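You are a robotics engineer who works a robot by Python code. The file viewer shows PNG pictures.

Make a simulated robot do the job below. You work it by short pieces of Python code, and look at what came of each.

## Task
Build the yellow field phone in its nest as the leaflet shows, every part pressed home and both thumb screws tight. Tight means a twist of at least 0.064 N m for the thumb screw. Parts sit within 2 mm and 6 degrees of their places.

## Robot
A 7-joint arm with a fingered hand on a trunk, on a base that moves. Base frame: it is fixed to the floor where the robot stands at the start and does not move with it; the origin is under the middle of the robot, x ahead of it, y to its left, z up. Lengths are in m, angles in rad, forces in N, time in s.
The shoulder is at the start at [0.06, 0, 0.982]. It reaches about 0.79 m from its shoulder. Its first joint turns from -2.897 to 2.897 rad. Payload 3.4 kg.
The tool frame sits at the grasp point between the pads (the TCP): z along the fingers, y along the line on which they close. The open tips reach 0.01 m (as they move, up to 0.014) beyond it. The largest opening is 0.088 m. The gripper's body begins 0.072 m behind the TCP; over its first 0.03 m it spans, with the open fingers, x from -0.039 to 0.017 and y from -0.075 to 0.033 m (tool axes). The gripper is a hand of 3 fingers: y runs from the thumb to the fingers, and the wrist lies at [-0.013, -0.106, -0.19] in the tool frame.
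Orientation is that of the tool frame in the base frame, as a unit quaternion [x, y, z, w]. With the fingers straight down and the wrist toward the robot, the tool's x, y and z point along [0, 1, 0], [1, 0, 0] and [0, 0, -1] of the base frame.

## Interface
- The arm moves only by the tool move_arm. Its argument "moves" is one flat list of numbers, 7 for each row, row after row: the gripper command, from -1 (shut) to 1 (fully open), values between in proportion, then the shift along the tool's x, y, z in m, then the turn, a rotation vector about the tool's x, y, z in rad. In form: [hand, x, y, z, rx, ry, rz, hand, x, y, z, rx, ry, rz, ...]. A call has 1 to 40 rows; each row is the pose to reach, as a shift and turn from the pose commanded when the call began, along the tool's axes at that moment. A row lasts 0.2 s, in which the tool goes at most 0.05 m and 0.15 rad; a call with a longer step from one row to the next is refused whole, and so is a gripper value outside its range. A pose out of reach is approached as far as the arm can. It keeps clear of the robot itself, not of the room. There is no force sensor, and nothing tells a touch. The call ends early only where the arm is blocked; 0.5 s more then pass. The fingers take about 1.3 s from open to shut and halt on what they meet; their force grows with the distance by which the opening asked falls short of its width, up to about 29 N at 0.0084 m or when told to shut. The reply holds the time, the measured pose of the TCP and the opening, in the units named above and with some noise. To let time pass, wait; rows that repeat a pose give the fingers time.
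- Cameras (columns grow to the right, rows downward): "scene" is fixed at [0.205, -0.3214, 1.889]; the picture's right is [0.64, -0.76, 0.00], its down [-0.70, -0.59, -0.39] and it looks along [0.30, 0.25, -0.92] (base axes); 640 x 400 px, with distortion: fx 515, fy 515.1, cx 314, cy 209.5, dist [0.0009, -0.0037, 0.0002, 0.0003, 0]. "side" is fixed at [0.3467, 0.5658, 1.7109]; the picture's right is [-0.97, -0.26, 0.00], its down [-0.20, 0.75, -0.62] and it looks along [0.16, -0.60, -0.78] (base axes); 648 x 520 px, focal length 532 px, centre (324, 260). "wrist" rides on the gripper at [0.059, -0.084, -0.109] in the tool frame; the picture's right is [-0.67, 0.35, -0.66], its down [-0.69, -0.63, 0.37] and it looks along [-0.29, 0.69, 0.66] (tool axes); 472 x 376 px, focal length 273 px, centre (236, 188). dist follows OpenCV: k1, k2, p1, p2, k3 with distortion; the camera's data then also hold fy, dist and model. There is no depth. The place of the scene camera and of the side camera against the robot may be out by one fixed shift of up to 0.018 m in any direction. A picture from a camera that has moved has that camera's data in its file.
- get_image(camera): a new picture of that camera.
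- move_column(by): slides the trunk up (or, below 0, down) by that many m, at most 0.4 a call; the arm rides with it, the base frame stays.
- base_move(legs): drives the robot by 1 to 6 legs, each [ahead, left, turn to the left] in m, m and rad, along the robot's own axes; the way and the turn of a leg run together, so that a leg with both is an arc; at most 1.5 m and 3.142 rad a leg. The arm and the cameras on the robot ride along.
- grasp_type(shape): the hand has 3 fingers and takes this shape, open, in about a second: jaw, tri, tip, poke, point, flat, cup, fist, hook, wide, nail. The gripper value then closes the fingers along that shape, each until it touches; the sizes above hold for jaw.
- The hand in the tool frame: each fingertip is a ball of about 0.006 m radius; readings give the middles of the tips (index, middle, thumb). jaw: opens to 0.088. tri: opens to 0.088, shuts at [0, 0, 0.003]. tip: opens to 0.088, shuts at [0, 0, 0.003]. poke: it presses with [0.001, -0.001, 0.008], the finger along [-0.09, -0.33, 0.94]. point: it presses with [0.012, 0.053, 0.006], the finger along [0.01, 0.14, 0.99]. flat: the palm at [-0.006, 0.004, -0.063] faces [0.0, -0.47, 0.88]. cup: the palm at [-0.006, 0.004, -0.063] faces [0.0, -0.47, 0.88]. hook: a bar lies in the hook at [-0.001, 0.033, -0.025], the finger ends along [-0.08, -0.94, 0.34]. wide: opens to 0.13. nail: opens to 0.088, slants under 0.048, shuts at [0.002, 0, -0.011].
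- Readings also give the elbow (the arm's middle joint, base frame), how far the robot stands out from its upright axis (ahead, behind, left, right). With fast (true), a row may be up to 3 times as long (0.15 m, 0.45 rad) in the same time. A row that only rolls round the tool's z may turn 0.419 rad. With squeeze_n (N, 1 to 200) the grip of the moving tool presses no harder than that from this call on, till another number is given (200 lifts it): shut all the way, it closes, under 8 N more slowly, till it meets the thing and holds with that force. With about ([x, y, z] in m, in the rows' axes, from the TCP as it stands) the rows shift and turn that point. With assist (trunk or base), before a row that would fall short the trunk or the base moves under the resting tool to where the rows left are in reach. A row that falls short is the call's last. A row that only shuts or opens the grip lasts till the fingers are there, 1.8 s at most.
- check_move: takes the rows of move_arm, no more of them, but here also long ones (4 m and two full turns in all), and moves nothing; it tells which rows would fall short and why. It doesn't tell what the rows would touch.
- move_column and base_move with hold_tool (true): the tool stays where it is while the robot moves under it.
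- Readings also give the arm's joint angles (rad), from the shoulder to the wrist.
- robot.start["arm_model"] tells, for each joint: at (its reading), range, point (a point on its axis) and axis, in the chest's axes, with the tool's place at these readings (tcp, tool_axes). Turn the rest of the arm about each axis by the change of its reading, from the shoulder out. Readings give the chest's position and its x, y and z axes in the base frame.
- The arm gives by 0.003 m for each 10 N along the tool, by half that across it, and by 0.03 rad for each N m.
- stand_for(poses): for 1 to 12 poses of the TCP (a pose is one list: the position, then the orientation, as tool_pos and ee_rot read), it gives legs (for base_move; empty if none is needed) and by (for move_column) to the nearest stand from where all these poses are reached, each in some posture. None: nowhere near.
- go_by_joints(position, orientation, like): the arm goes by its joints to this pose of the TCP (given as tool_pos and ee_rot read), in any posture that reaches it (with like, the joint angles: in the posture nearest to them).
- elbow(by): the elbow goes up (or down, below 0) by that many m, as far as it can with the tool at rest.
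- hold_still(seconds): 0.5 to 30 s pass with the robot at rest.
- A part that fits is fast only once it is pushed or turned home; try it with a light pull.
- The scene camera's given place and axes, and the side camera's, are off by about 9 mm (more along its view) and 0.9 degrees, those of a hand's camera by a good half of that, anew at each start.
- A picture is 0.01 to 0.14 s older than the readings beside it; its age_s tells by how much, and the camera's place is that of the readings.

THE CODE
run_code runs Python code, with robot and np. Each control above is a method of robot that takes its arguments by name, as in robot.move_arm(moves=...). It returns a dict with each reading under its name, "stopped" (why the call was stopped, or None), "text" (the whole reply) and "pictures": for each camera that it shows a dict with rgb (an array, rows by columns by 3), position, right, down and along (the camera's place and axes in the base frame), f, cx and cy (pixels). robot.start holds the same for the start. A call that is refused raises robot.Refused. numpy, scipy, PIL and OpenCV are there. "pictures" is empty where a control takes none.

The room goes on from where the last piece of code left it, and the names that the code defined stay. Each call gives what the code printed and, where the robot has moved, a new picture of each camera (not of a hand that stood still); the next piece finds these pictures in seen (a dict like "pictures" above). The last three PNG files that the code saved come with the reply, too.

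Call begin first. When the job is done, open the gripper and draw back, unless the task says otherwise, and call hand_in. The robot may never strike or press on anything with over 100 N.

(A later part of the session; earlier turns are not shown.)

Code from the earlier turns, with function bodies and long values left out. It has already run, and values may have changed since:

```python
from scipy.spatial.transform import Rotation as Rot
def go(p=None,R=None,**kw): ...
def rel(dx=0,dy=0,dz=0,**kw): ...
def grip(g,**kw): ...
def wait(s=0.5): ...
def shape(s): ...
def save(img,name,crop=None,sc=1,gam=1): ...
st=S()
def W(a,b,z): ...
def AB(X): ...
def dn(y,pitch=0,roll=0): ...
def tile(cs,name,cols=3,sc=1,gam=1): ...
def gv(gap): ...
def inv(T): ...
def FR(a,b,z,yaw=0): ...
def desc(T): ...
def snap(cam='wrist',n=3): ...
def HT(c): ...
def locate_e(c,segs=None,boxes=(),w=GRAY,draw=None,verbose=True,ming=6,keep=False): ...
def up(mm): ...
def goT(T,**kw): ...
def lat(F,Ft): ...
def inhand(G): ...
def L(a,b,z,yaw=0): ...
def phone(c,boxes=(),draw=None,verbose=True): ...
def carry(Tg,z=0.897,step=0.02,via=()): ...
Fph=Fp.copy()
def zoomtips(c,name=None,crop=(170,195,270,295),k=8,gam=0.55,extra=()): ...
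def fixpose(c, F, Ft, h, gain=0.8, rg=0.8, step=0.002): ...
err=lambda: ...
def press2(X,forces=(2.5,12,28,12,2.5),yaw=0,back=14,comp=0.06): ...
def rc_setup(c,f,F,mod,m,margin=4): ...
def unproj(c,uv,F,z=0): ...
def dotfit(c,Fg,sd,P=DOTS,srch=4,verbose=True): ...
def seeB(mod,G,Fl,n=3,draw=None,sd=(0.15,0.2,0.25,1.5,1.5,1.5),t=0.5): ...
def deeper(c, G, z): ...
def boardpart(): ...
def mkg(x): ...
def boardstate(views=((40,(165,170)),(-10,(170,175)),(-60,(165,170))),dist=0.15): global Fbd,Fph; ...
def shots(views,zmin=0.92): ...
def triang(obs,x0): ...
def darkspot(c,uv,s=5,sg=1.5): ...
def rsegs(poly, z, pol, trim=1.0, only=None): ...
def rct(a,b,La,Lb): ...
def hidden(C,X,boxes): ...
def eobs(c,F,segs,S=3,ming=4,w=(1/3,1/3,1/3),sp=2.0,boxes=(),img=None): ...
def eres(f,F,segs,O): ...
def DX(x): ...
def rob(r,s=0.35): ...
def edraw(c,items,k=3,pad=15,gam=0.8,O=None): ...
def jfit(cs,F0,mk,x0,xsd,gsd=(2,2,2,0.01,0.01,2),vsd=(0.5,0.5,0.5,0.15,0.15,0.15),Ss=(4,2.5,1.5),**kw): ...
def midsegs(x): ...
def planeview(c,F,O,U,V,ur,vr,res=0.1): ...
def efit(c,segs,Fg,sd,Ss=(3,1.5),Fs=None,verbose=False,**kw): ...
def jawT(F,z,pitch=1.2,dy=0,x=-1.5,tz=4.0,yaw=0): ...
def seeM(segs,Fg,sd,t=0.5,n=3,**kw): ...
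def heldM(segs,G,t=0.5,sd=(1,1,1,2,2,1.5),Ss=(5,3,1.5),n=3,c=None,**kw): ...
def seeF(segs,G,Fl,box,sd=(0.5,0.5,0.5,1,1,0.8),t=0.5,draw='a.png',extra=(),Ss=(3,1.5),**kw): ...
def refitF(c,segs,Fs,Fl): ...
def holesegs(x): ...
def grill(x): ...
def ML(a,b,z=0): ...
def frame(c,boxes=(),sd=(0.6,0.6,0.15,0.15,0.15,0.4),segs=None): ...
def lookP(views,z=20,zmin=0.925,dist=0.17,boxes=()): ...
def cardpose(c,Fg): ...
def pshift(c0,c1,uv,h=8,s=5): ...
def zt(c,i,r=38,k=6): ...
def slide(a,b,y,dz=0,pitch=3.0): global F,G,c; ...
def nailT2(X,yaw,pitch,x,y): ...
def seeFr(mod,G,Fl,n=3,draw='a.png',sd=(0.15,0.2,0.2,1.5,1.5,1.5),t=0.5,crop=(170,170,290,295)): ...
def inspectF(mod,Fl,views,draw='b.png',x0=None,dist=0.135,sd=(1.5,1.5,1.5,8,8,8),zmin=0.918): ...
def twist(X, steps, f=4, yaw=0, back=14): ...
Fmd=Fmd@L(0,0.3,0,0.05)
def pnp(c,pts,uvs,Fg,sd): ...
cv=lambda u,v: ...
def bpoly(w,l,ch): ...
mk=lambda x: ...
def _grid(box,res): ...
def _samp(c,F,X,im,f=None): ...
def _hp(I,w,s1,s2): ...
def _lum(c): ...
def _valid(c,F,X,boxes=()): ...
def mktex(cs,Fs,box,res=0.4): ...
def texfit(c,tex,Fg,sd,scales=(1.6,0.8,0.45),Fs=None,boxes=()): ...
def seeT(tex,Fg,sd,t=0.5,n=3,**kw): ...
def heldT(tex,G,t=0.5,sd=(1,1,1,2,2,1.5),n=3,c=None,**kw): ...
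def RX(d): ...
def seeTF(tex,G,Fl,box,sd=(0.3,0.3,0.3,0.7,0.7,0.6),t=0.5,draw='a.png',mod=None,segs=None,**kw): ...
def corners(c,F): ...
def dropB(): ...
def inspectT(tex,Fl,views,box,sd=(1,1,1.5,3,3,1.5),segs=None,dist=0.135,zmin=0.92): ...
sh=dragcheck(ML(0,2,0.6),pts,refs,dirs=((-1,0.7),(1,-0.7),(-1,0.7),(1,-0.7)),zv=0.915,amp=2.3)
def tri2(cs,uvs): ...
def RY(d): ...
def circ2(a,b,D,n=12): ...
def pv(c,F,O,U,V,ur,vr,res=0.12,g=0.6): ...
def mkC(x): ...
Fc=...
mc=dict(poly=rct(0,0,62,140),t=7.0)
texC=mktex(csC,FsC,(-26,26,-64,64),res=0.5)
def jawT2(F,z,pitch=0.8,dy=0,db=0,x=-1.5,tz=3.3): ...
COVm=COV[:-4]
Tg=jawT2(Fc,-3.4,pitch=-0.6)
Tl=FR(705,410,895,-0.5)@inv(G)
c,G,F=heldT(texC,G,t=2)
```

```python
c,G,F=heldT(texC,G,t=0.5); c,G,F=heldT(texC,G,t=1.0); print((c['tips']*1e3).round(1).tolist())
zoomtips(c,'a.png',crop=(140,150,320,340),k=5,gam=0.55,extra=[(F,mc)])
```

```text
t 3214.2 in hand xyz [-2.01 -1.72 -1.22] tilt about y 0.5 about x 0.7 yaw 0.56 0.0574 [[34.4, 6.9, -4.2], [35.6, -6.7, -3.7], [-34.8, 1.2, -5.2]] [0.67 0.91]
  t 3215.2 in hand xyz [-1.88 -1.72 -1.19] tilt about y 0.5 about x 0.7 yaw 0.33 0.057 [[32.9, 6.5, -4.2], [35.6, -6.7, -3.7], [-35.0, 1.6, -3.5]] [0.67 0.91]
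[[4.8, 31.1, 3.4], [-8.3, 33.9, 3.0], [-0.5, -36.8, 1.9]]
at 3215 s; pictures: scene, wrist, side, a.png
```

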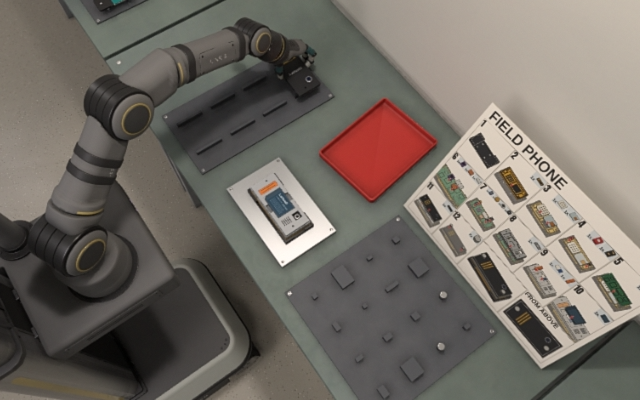

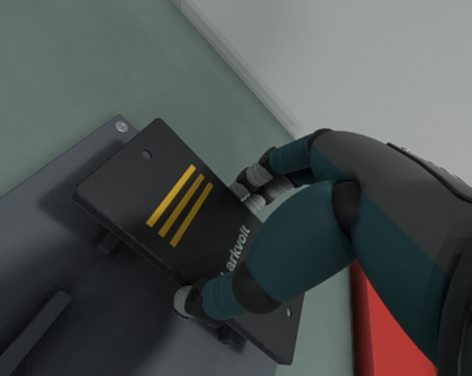

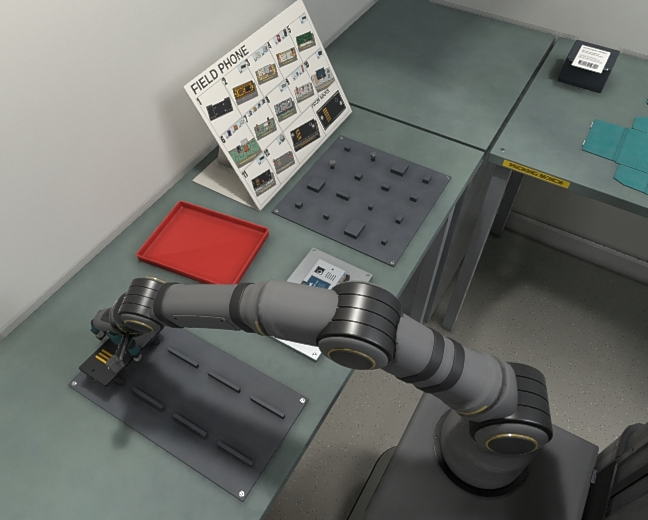

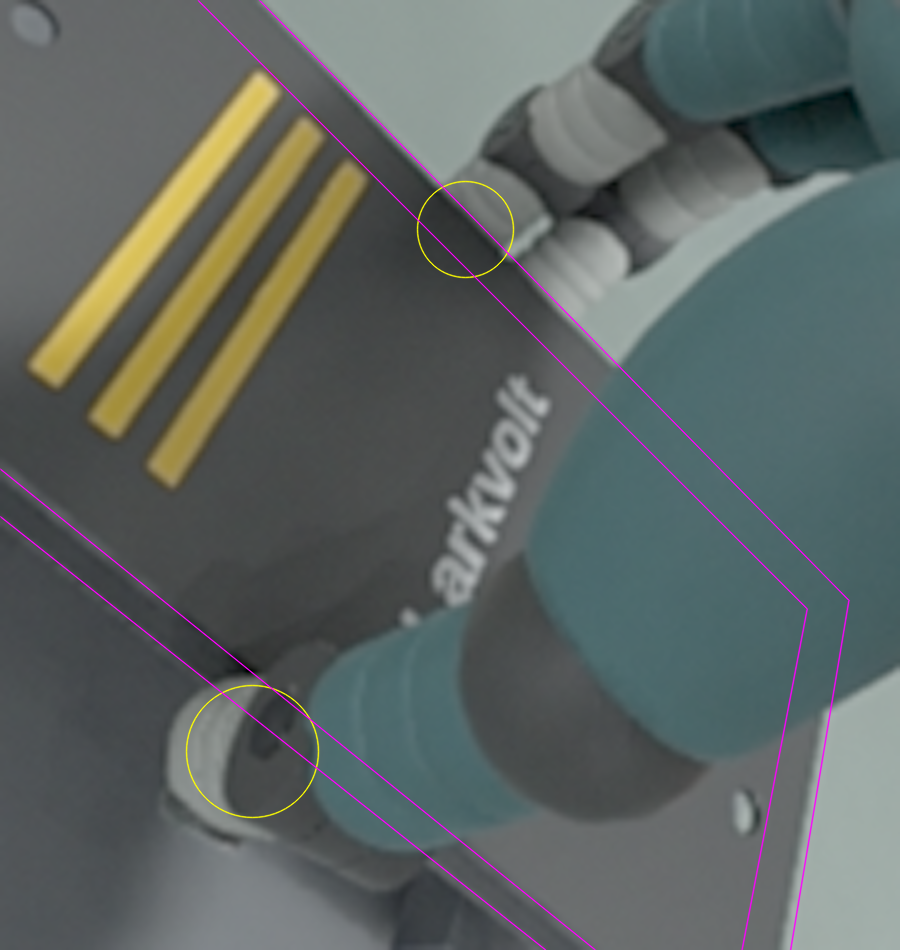

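```python
Flc=L(0,0,2.0)
def seeC(G,t=0.5,draw='a.png',sd=(0.7,0.7,0.5,1,3,1.2),segs=None):
    wait(t); c=snap(n=3); F=texfit(c,texC,HT(c)@G,sd,scales=(1.6,0.8,0.5)); q1=st.fq; G2=inv(HT(c))@F
    Fe=efit(c,COVm,F,(0.5,0.5,0.5,1,1,1),Ss=(1.5,),ming=2.5); de=lat(Fe,F)
    bx=[(F,64,142,-8,1)]; phone(c,boxes=bx,verbose=False); q0=st.fq; c['Fmd']=c['Fph']@FmdL; F=HT(c)@G2; Ft=c['Fmd']@Flc; e=lat(F,Ft)
    print('  t',st.last['time_s'],'ab h',e[:3].round(2),'tilt',e[3:5].round(2),'yaw',e[5].round(2),'|',(G2[:3,3]*1e3).round(2),np.round(q1,2),'edge-tex',de.round(2),'gap',st.last['finger_gap'],'| h-cmd',(AB(c['P']-c['cp'])*1000).round(1),'shell',lat(c['Fph'],Fph)[[0,1,5]].round(2),np.round(q0,2))
    if draw: save(edraw(c,[(F,rsegs(mc['poly'],0,0,0)+rsegs(mc['poly'],-7,0,0),(255,0,255)),(c['Fmd'],rsegs(rct(0,0,59,136.6),0,0,0)+rsegs(rct(0,0,62,140),-5,0,0)+rsegs(rct(0,0,62,140),-14,0,0),(0,255,255))],k=3.3,pad=20,gam=0.65),draw)
    return c,F,e,Ft
print(lat(Fmd,Fph).round(2), np.mean([lat(c_['Fph'],Fph) for c_ in sh],0).round(2))
FmdL=L(0,0,lat(Fmd,Fph)[2])
Tg=up(12)@Fmd@Flc@inv(G)
carry(Tg,0.92,0.025)
c,F,e,Ft=seeC(G)
```

```text
[-0.03  0.76 23.09  0.    0.   -0.17] [-0.32  0.   -0.    0.   -0.   -0.05]
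  t 3222.2 ab h [-0.19  1.33 12.55] tilt [0.54 0.1 ] yaw -0.29 | [-1.75 -1.88 -1.26] [0.67 0.93] edge-tex [ 0.18  0.15 -0.13 -0.   -0.41  0.14] gap 0.0589 | h-cmd [-0.1  0.4  0.5] shell [-0.09  0.   -0.05] [ 0.   71.    0.04]
at 3222 s; pictures: scene, wrist, side, a.png
```

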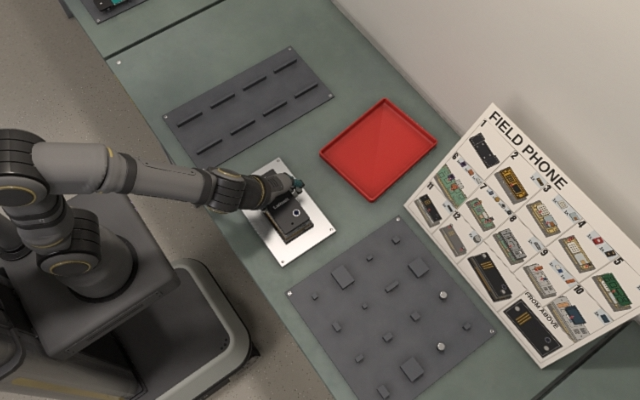

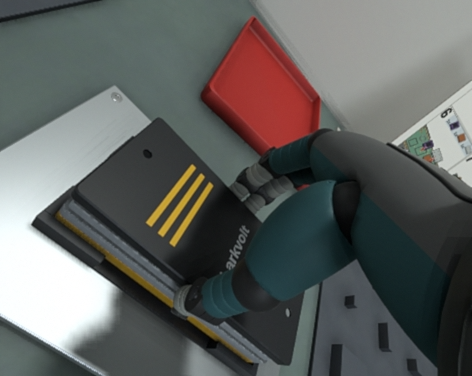

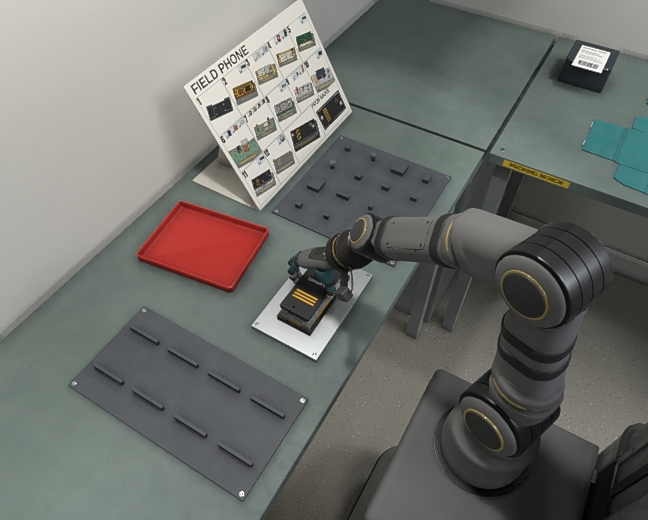

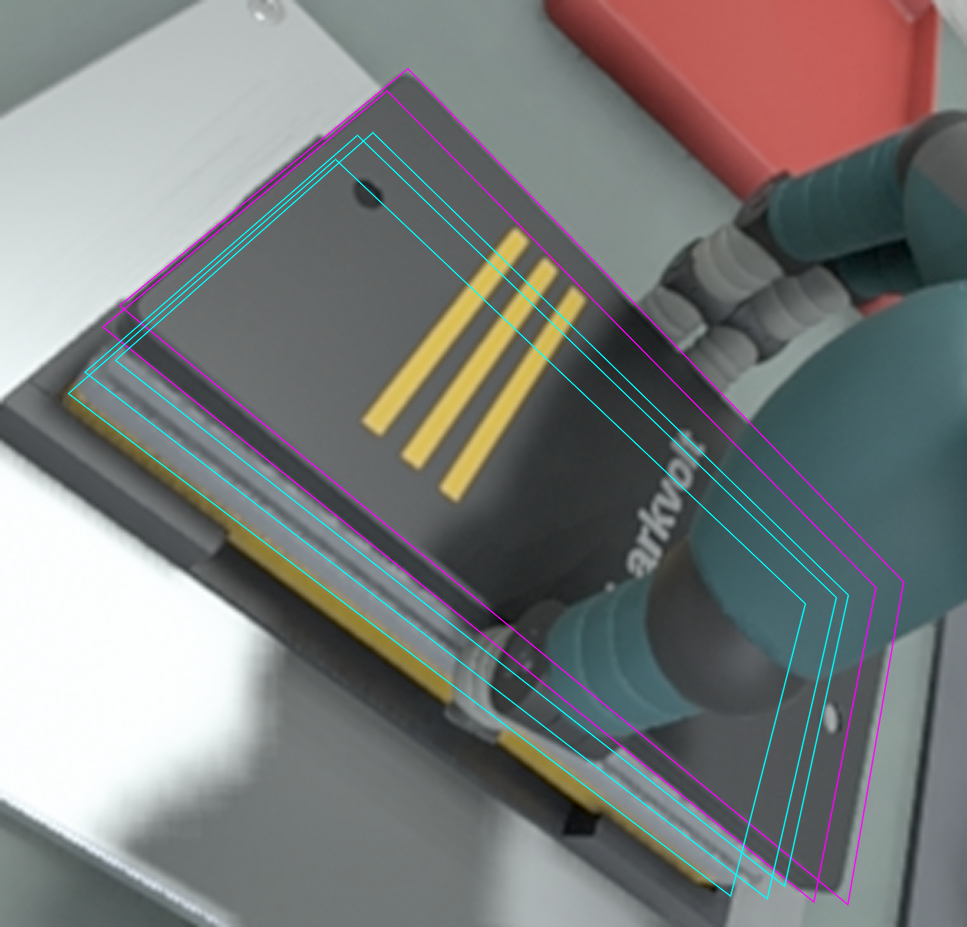

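```python
def seeC(G,t=0.5,draw='a.png',sd=(0.7,0.7,0.5,1,3,1.2),segs=None):
    wait(t); c=snap(n=3); F=texfit(c,texC,HT(c)@G,sd,scales=(1.6,0.8,0.5)); q1=st.fq
    Fe=efit(c,COVm,F,(0.5,0.5,0.5,1,1,1),Ss=(1.5,),ming=2.5); de=lat(Fe,F); F=F@DX(0.5*np.r_[(inv(F)@Fe)[:3,3]*1e3,np.degrees(Rot.from_matrix((inv(F)@Fe)[:3,:3]).as_rotvec())]); G2=inv(HT(c))@F
    bx=[(F,64,142,-8,1)]; phone(c,boxes=bx,verbose=False); q0=st.fq; c['Fmd']=Fmd@L(0.0,0.2,0,0.05); F=HT(c)@G2; Ft=c['Fmd']@Flc; e=lat(F,Ft)
    print('  t',st.last['time_s'],'ab h',e[:3].round(2),'tilt',e[3:5].round(2),'yaw',e[5].round(2),'|',(G2[:3,3]*1e3).round(2),np.round(q1,2),'edge-tex',de.round(2),'gap',st.last['finger_gap'],'| h-cmd',(AB(c['P']-c['cp'])*1000).round(1),'shell',lat(c['Fph'],Fph)[[0,1,5]].round(2),np.round(q0,2))
    if draw: save(edraw(c,[(F,rsegs(mc['poly'],0,0,0)+rsegs(mc['poly'],-7,0,0),(255,0,255)),(c['Fmd'],rsegs(rct(0,0,59,136.6),0,0,0)+rsegs(rct(0,0,62,140),-5,0,0)+rsegs(rct(0,0,62,140),-14,0,0),(0,255,255))],k=3.3,pad=20,gam=0.65),draw)
    return c,F,e,Ft
G=inv(HT(c))@F; Ft=Fmd@L(0,0.2,2,0.05)
fixpose(c,F,Ft,6.5); c,F,e,Ft=seeC(G); G=inv(HT(c))@F
zoomtips(c,'c.png',crop=(20,140,200,300),k=6,gam=0.55)
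```

```text
t 3224.0 ab h [-0.32 -0.37  5.8 ] tilt [ 0.24 -0.62] yaw -0.04 | [-1.68 -1.7  -0.94] [0.67 0.95] edge-tex [ 0.14  0.14 -0.1  -0.32 -0.04 -0.02] gap 0.0589 | h-cmd [-0.5 -0.1  0.1] shell [-0.11  0.   -0.  ] [ 0.   67.    0.09]
at 3224 s; pictures: scene, wrist, side, a.png, c.png
```

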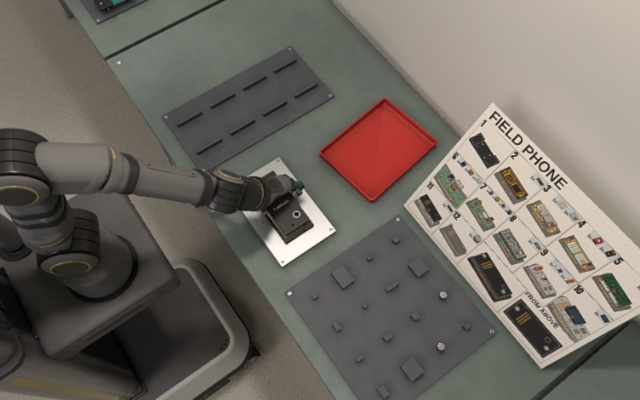

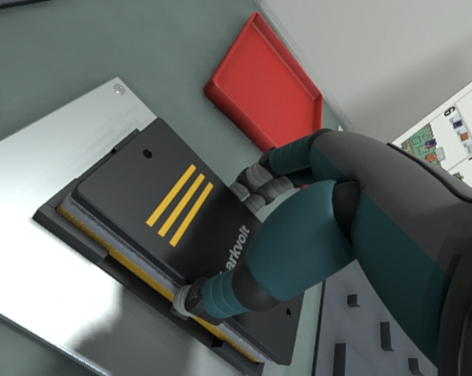

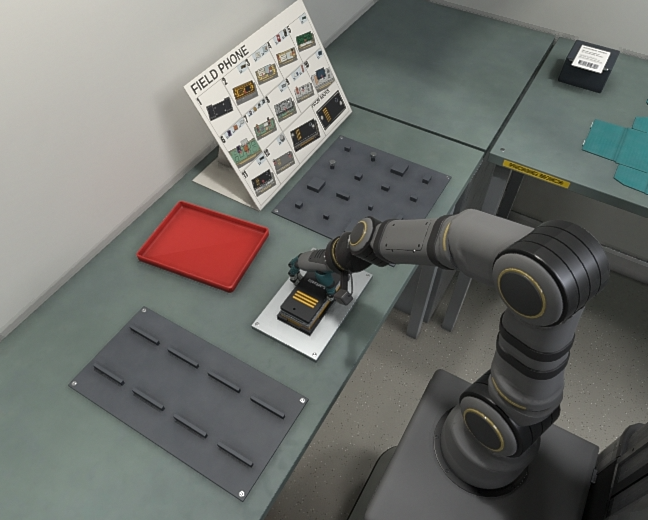

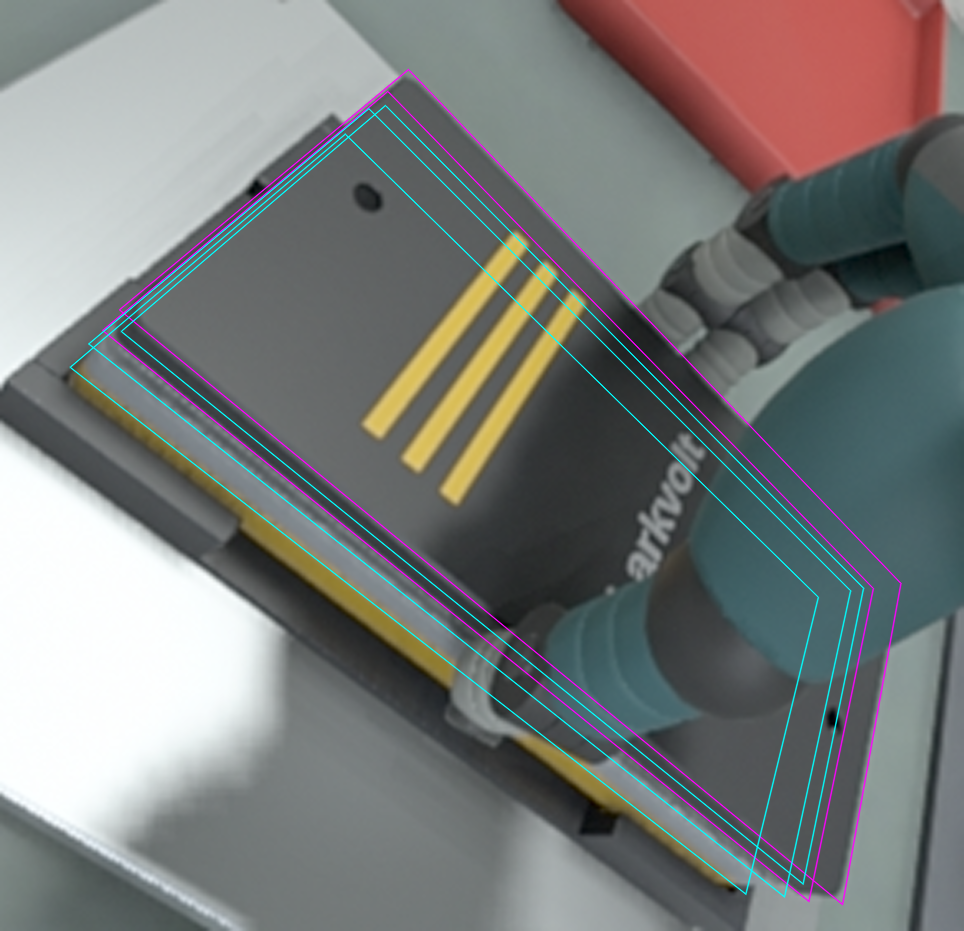

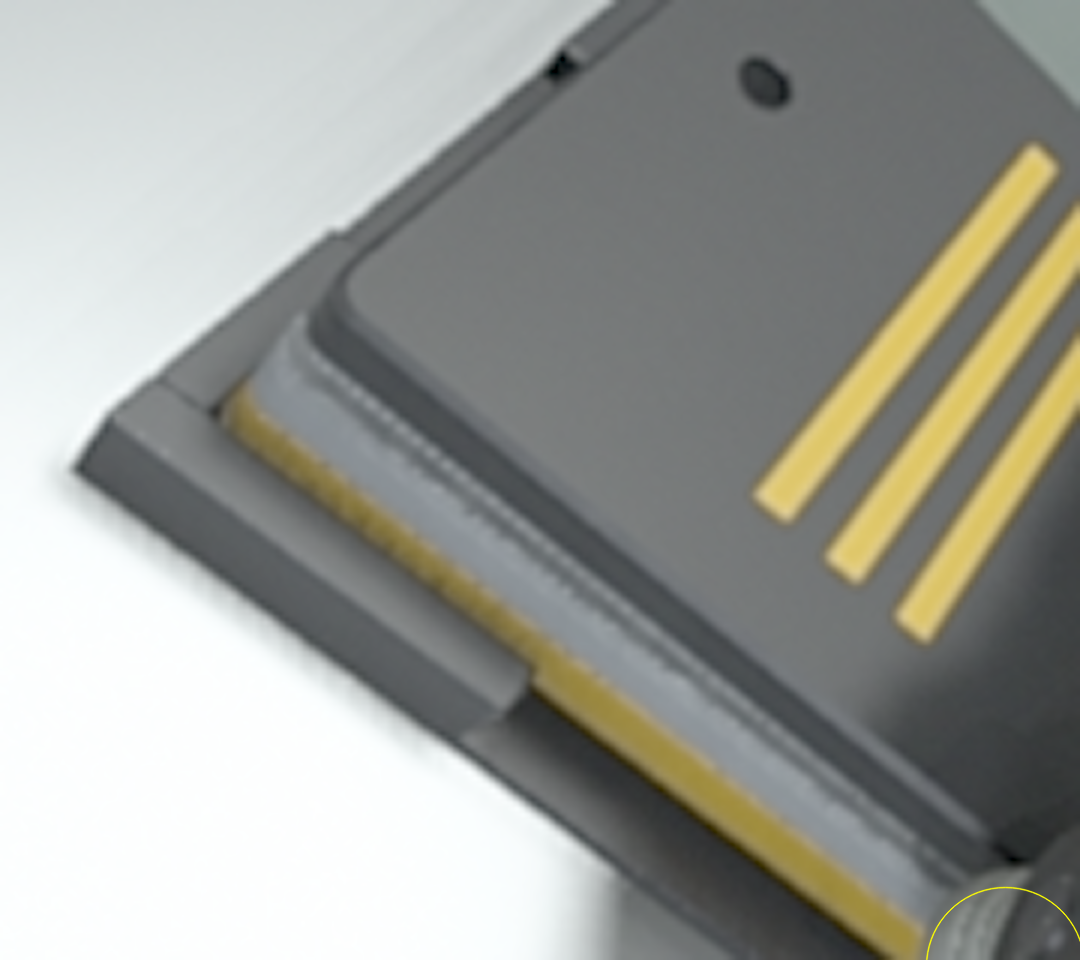

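```python
fixpose(c,F,Ft,3.0,gain=0.7,rg=0.5,step=0.001); c,F,e,Ft=seeC(G); G=inv(HT(c))@F; print(inhand(G))
```

```text
t 3225.3 ab h [ 0.04 -0.41  3.61] tilt [ 0.78 -0.45] yaw -0.01 | [-1.76 -1.71 -0.98] [0.67 0.95] edge-tex [ 0.11  0.15 -0.13 -0.23  0.02 -0.03] gap 0.0589 | h-cmd [-0.4 -0.3  0.7] shell [-0.1   0.   -0.01] [ 0.   66.    0.02]
in hand xyz [-1.76 -1.71 -0.98] tilt about y 1.9 about x 0.3
at 3225 s; pictures: scene, wrist, side, a.png
```

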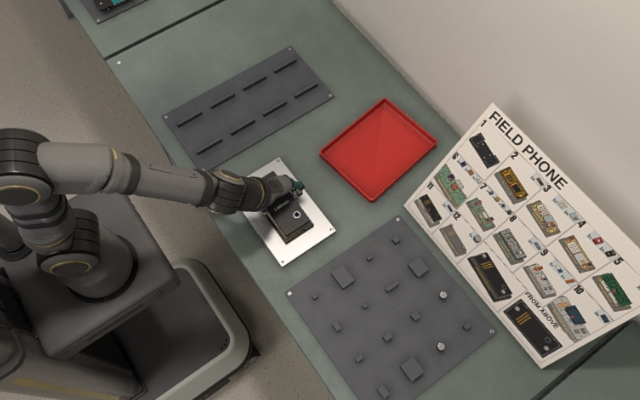

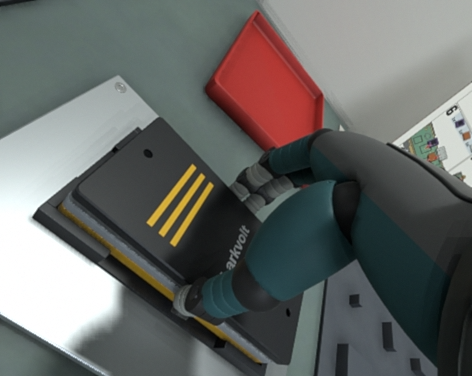

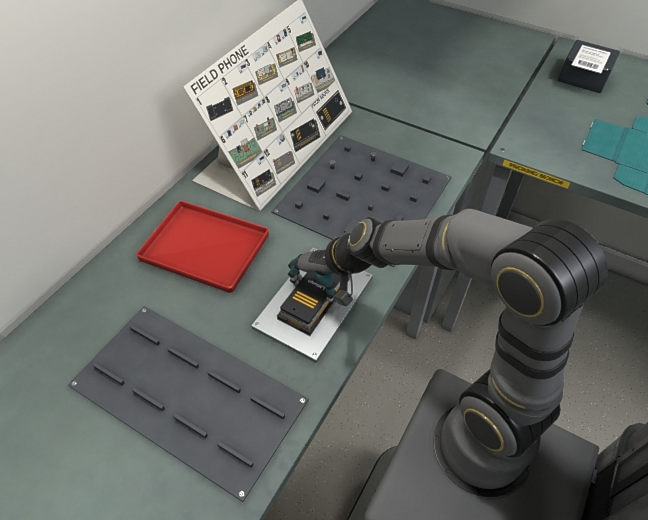

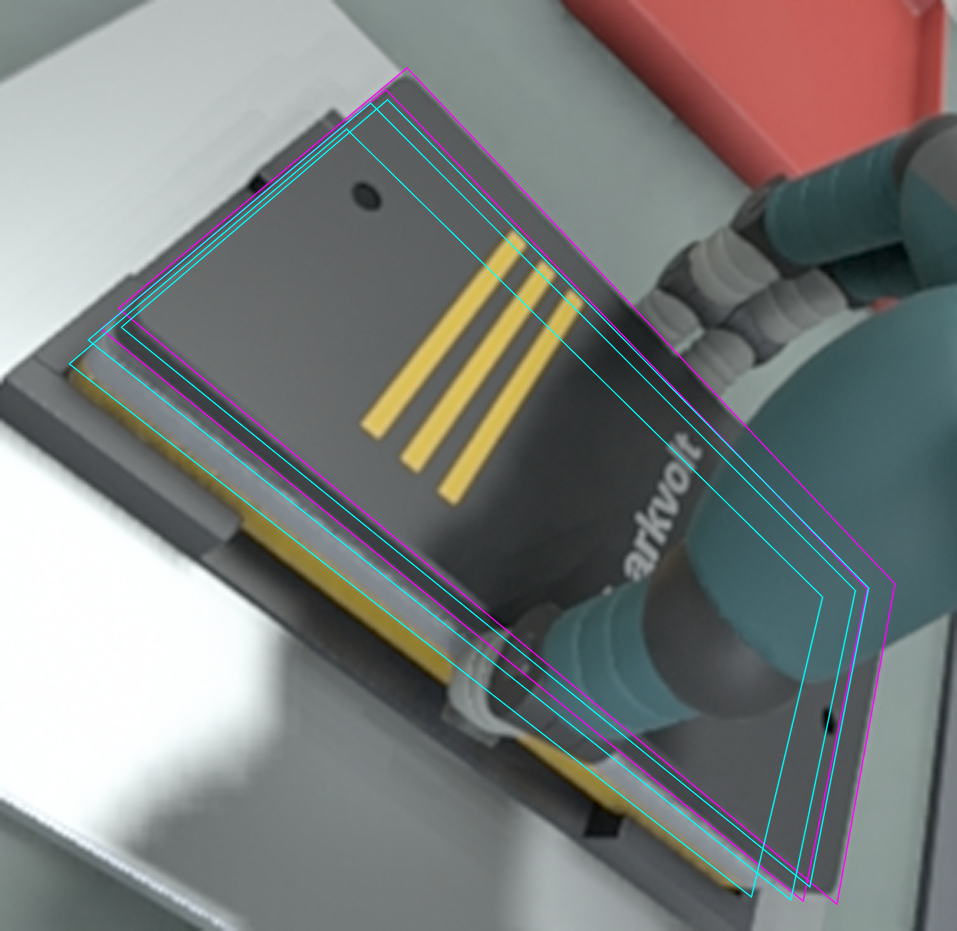

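```python
go(c['cp']+W(0,0.9,0)/1e3,step=0.001); c,F,e,Ft=seeC(G); G=inv(HT(c))@F; print(inhand(G))
```

```text
t 3226.2 ab h [0.05 0.29 3.46] tilt [ 0.32 -0.48] yaw -0.02 | [-1.98 -1.74 -1.01] [0.67 0.95] edge-tex [ 0.15  0.14 -0.13 -0.27 -0.04  0.  ] gap 0.0589 | h-cmd [-0.3 -0.3  0.5] shell [-0.12  0.   -0.03] [ 0.   66.    0.02]
in hand xyz [-1.98 -1.74 -1.01] tilt about y 1.4 about x 0.3
at 3226 s; pictures: scene, wrist, side, a.png
```

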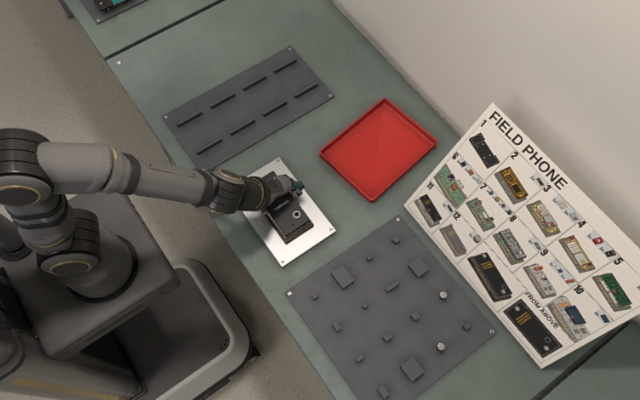

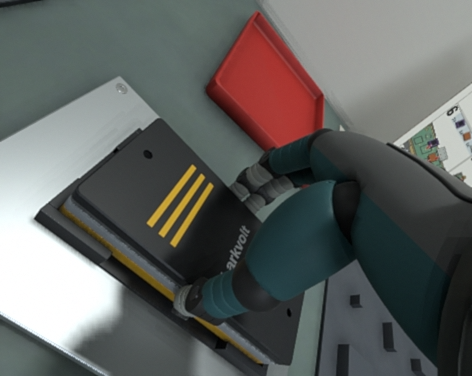

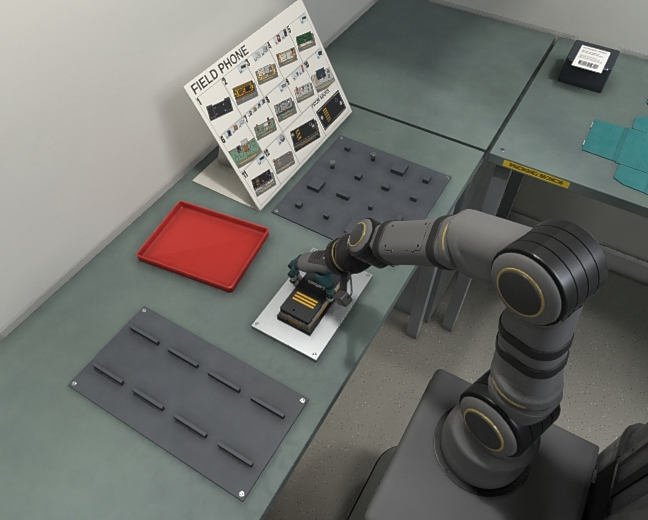

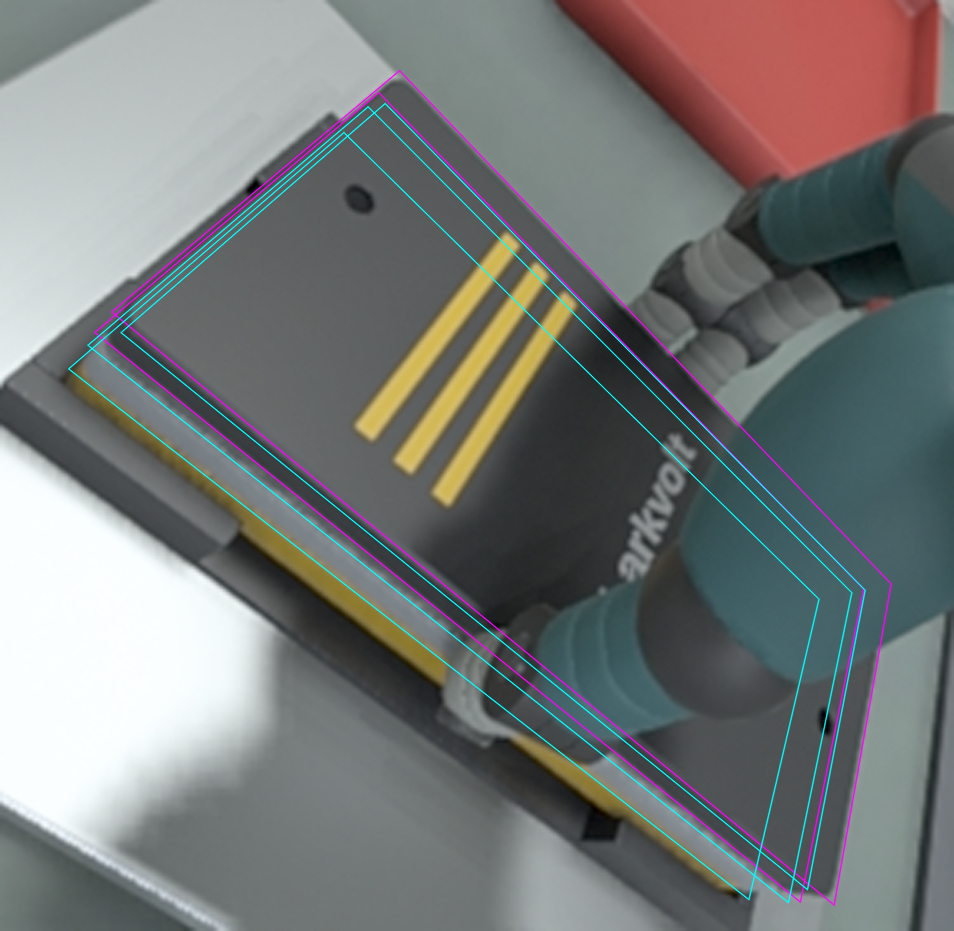

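```python
go(c['cp']+W(0,-0.15,-2)/1e3,step=0.001); c,F,e,Ft=seeC(G); G=inv(HT(c))@F
go(c['cp']+W(0,0,-min(2,e[2]+0.2))/1e3,step=0.001); c,F,e,Ft=seeC(G); G=inv(HT(c))@F; print(inhand(G))
```

```text
t 3227.7 ab h [0.37 0.28 0.57] tilt [-0.69 -0.68] yaw 0.05 | [-1.95 -1.56 -0.85] [0.67 0.94] edge-tex [ 0.05  0.2  -0.01 -0.11  0.11 -0.06] gap 0.0589 | h-cmd [-0.2 -0.2 -0.2] shell [-0.18  0.   -0.08] [ 0.   63.    0.03]
  t 3228.4 ab h [0.33 0.26 0.76] tilt [-0.78 -0.65] yaw 0.04 | [-1.97 -1.55 -0.82] [0.67 0.94] edge-tex [ 0.05  0.2  -0.01 -0.1   0.12 -0.05] gap 0.0589 | h-cmd [-0.3 -0.2  0.8] shell [-0.17  0.   -0.05] [ 0.   63.    0.02]
in hand xyz [-1.97 -1.55 -0.82] tilt about y 0.3 about x 0.2
at 3228 s; pictures: scene, wrist, side, a.png
```

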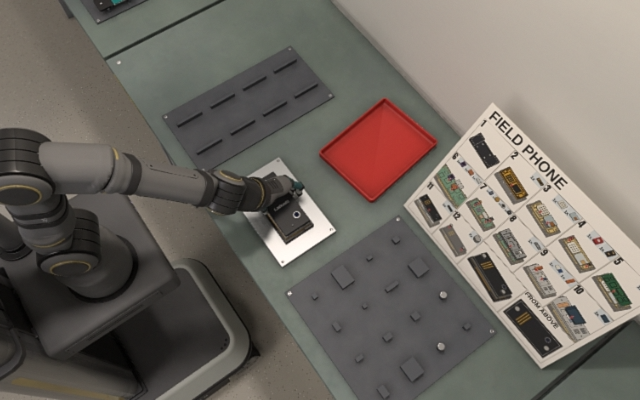

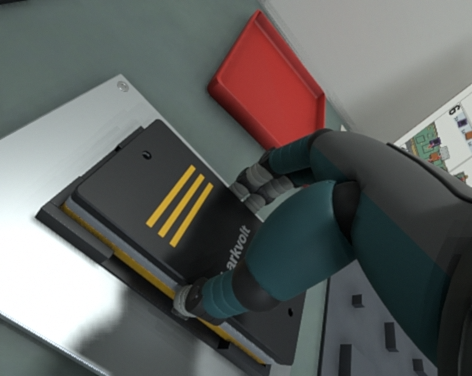

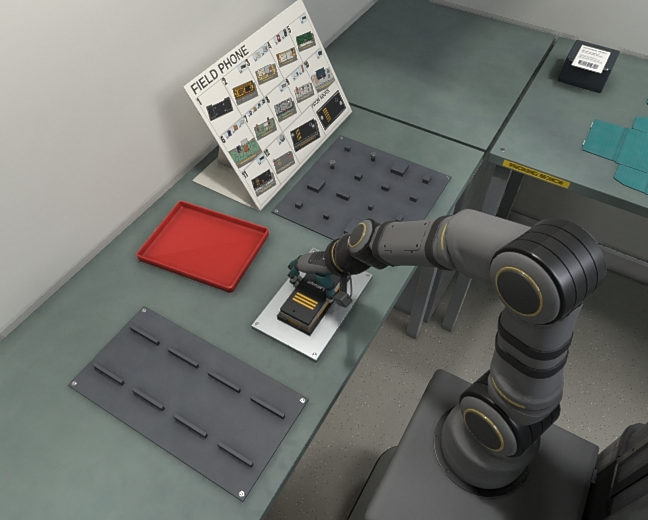

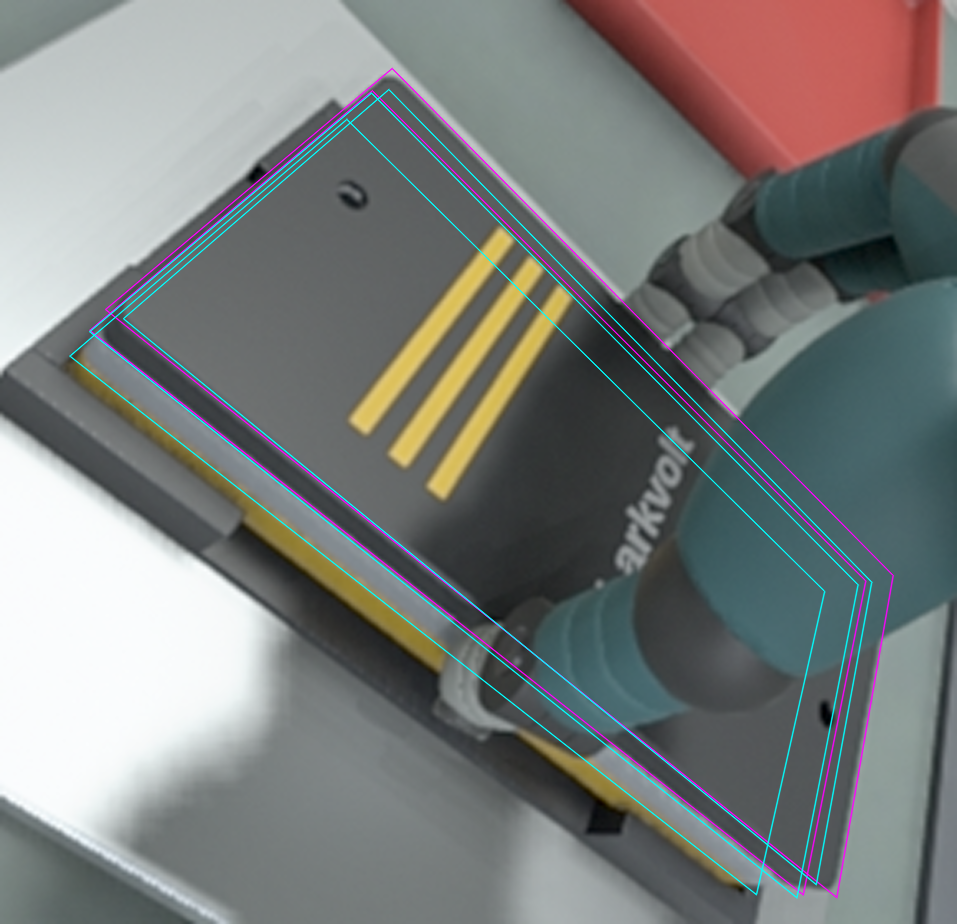

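```python
go(c['cp']+[0,0,0.0005],step=0.001); grip(gv(0.072),squeeze_n=200); rel(dz=0.012,step=0.004); rel(dz=0.025,step=0.012)
st.ph_h=26; st.ph_top=0.897
shape('poke'); grip(-1,squeeze_n=200)
def inspectC(views=((0,40),(0,0),(0,-45)),draw='b.png',dist=0.16):
    cs=shots([(ML(0,b,2),y,(150,160),dist) for b,y in views],0.925); out=[]
    for c in cs:
        locate_e(c,boxes=[(Fph,62,140,0,st.ph_h)],verbose=False); F=efit(c,COVm,Fmd@Flc,(1,1,1.5,1.5,1.5,0.7),Ss=(4,2,1.5),ming=2.5); c['F']=F; out.append(lat(F,Fmd@Flc)); print('  ',out[-1].round(2),np.round(st.fq,2))
    print('  mean',np.mean(out,0).round(2))
    if draw: tile([pv(c,Fmd,(-31,0,0),(0,-1,0),(0,0,1),(-78,78),(-20,6),g=0.8) for c in cs],draw,cols=1)
    return cs
cs=inspectC()
```

```text
[-0.13  0.44 -0.18  0.15 -0.07  0.12] [156.     0.08]
   [ 0.36  0.65 -0.55 -0.04 -0.02  0.11] [156.     0.13]
   [ 0.83  0.65 -0.88 -0.45  0.18 -0.01] [156.     0.18]
  mean [ 0.35  0.58 -0.54 -0.11  0.03  0.07]
at 3242 s; pictures: scene, wrist, side, b.png
```

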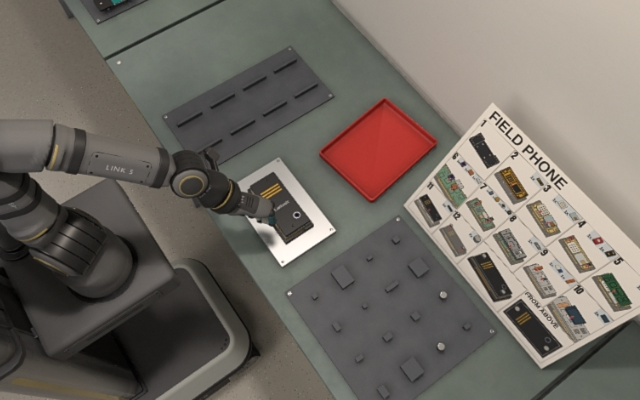

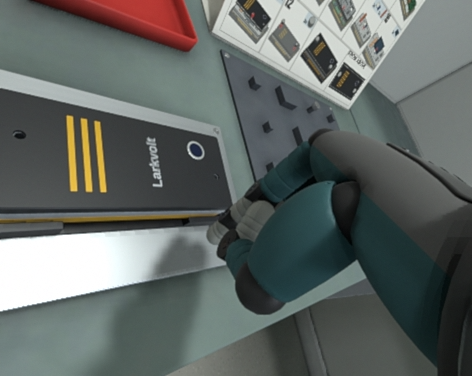

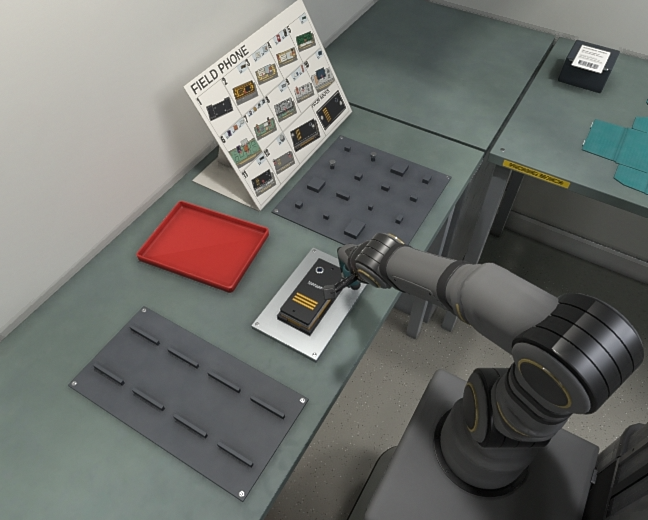

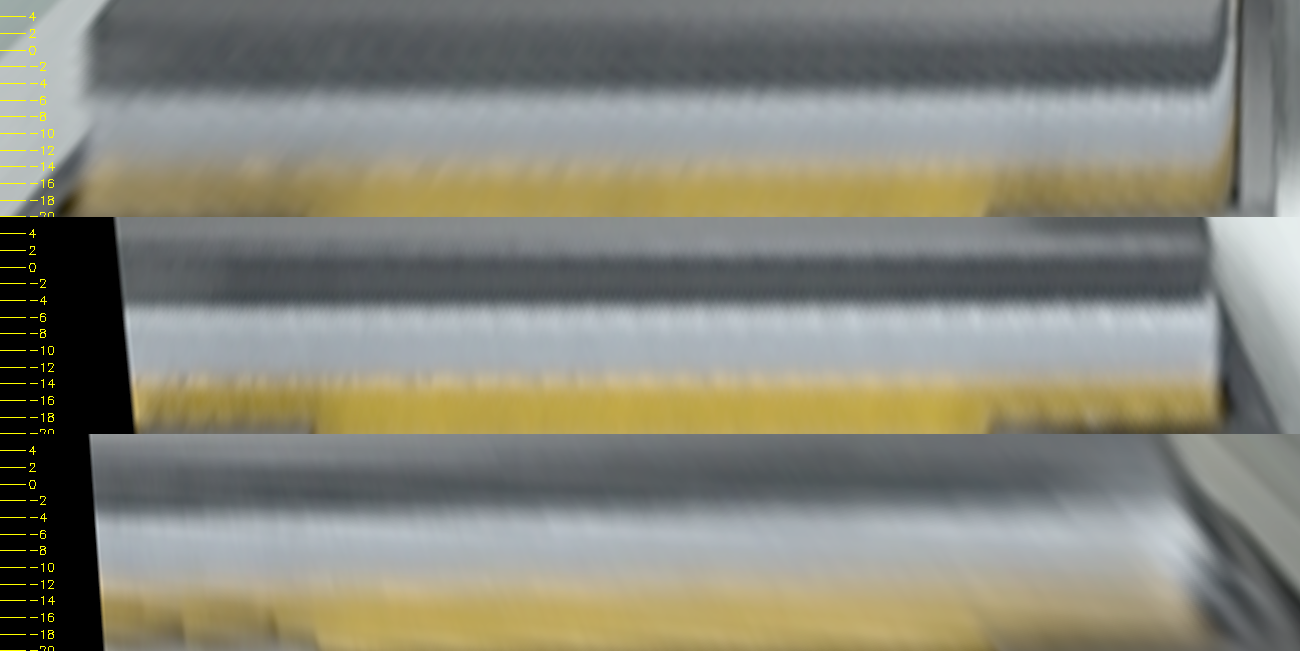

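```python
go(np.r_[st.p[:2],0.925],dn(0))
for b in (2,48,-50,2):
    o=press2(ML(0,b,2.4),forces=(2.5,12,31,10),back=14,comp=0.0)
cs=inspectC(views=((0,30),(0,-10)))
```

```text
tip [-0.23  2.64 25.69] force 3.2 [ 2.1 -0.6  2.9]
  tip [ 0.4   2.56 25.66] force 12.6 [ 2.  -0.5  2. ]
  tip [ 0.7   2.25 25.11] force 29.7 [ 1.8 -1.4  1.9]
  tip [-0.8   2.41 26.01] force 11.7 [1.7 0.6 3.2]
  tip [ 0.36 49.11 25.64] force 3.0 [ 2.  -0.8  1. ]
  tip [ 1.57 48.96 24.62] force 9.1 [ 2.2 -2.5  1. ]
  tip [-0.6  48.84 22.1 ] force 19.7 [ 2.9 -8.7 -1.5]
  tip [-0.46 48.52 26.6 ] force 13.7 [1.  4.5 4. ]
  tip [ -0.03 -49.28  25.87] force 3.8 [ 2.1 -0.3  2.8]
  tip [  0.29 -48.67  25.19] force 11.0 [ 2.9 -0.6  2.5]
  tip [  0.88 -49.12  24.49] force 27.7 [ 1.8 -1.8  2.3]
  tip [ -0.78 -49.36  26.18] force 12.3 [1.2 2.2 3.3]
  tip [-0.08  2.68 25.84] force 3.7 [1.8 0.3 1.4]
  tip [ 1.1   2.55 25.16] force 10.9 [ 1.6 -1.4  1.9]
fitpart: nothing seen
  tip [ 1.85  1.79 23.27] force 23.6 [ 3.1 -5.5 -0.1]
  tip [-0.87  2.69 25.44] force 9.8 [1.7 0.3 1.7]
   [ 0.1  -0.45 -0.38  0.25 -0.09  0.12] [155.     0.11]
   [ 0.36 -0.57 -0.33 -0.09  0.07  0.06] [156.     0.17]
  mean [ 0.23 -0.51 -0.35  0.08 -0.01  0.09]
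at 3294 s; pictures: scene, wrist, side, b.png
```

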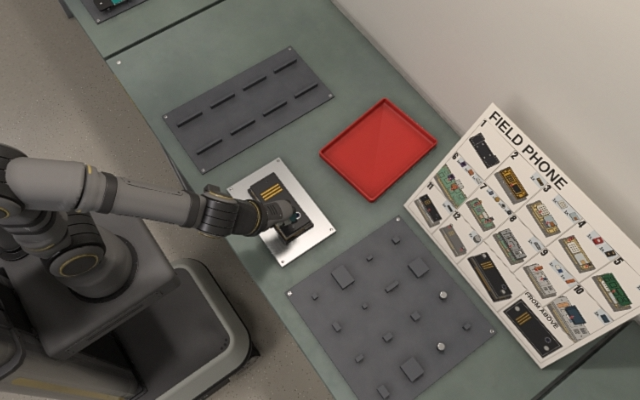

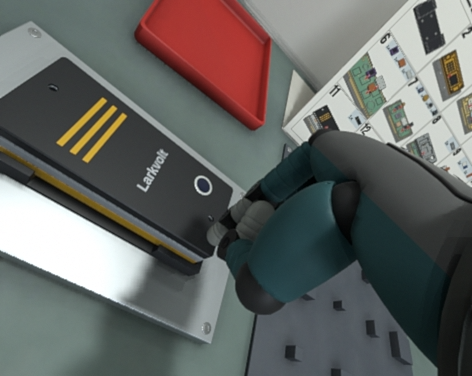

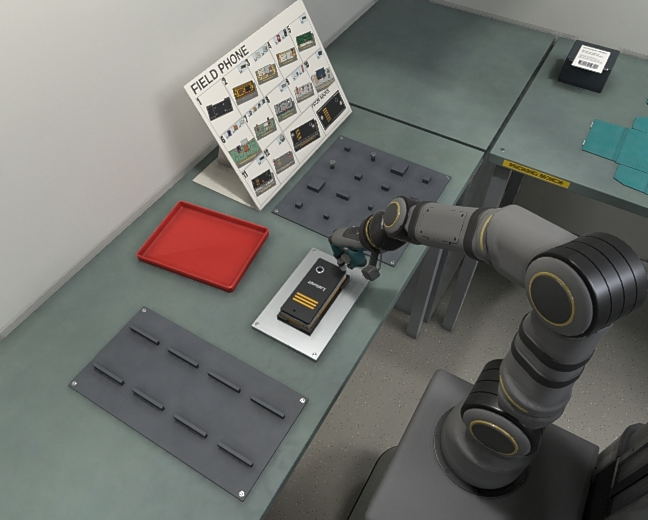

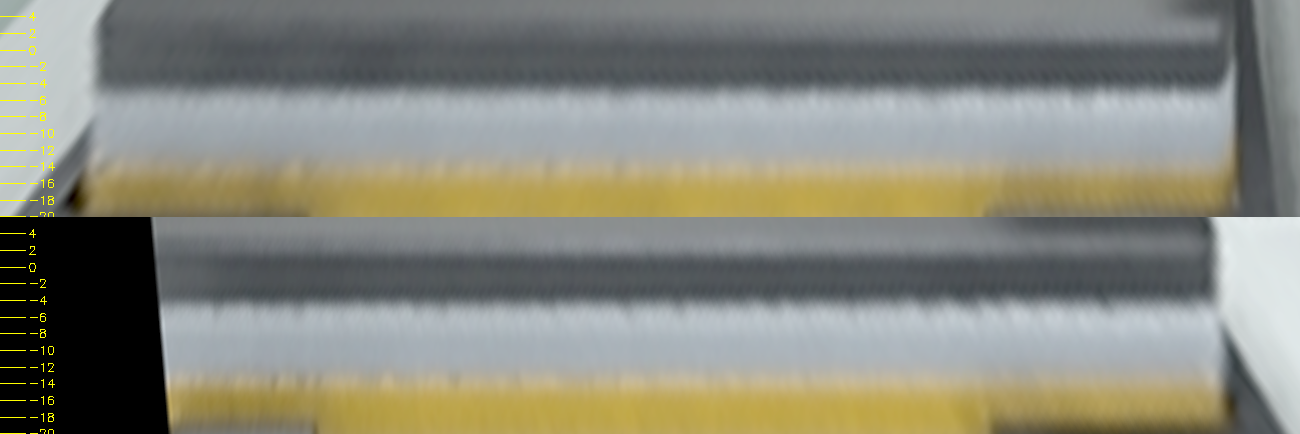

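```python
Fcv=Fmd@L(0.1,-0.5,1.8,0.08)
go(np.r_[st.p[:2],0.93],dn(0)); shape('jaw'); grip(gv(0.072),squeeze_n=200)
Tg=jawT2(Fcv,-2.3,pitch=-0.3); carry(up(8)@Tg,0.93,0.03); c,G,F=seeT(texC,Fcv,(1.5,1.5,1,0.5,0.5,1))
d=HT(c)[:3,3]-(F@inv(Fcv)@Tg)[:3,3]; go(c['cp']-d,step=0.003); c,G,F=seeT(texC,Fcv,(1.5,1.5,1,0.5,0.5,1))
grip(-1,squeeze_n=8); c0,F0_,e,Ft=seeC(G,draw=None); G=inv(HT(c0))@F0_
rel(dz=0.003,step=0.001); c1,F1,e,Ft=seeC(G,draw=None)
tile([pv(c,Fmd,(-31,0,0),(0,-1,0),(0,0,1),(-78,78),(-24,9),g=0.8) for c in (c0,c1)],'b.png',cols=1)
rel(dz=-0.003,step=0.001); c2,F2,e,Ft=seeC(G,draw=None)
```

```text
t 3300.9 in hand xyz [-1.53  0.43  9.36] tilt about y -0.6 about x -0.1 yaw 0.03 gap 0.0737 tips [[42.1, 6.7, 5.9], [41.4, -7.7, 6.1], [-43.0, 1.6, 7.2]] [0.69 0.94]
  t 3302.6 in hand xyz [-1.53 -0.09  0.96] tilt about y -0.7 about x 0.0 yaw -0.03 gap 0.0737 tips [[42.6, 6.9, -2.3], [41.9, -7.5, -2.2], [-42.5, 1.6, -1.4]] [0.68 0.93]
fitpart: nothing seen
  t 3304.5 ab h [ 0.32 -0.82 -0.48] tilt [-0.83  0.3 ] yaw 0.04 | [-1.44 -0.2   0.95] [0.67 0.93] edge-tex [ 0.17  0.22  0.1   0.16 -0.22  0.06] gap 0.0576 | h-cmd [-0.  -0.2  0.1] shell [0. 0. 0.] [138.     0.16]
  t 3306.0 ab h [ 0.46 -0.89  1.29] tilt [0.66 0.25] yaw -0.25 | [-1.68 -0.25  1.36] [0.68 0.94] edge-tex [ 0.23  0.21  0.06  0.06 -0.3   0.08] gap 0.0576 | h-cmd [ 0.2 -0.  -0.8] shell [ 0.18 -0.   -0.55] [ 0.   65.    0.24]
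fitpart: nothing seen
  t 3307.8 ab h [ 0.1  -0.78 -0.43] tilt [-0.72  0.28] yaw -0.02 | [-1.63 -0.25  0.9 ] [0.68 0.93] edge-tex [ 0.23  0.2   0.04  0.1  -0.21  0.07] gap 0.0576 | h-cmd [-0.2  0.   0.1] shell [0. 0. 0.] [136.     0.15]
at 3308 s; pictures: scene, wrist, side, b.png
```

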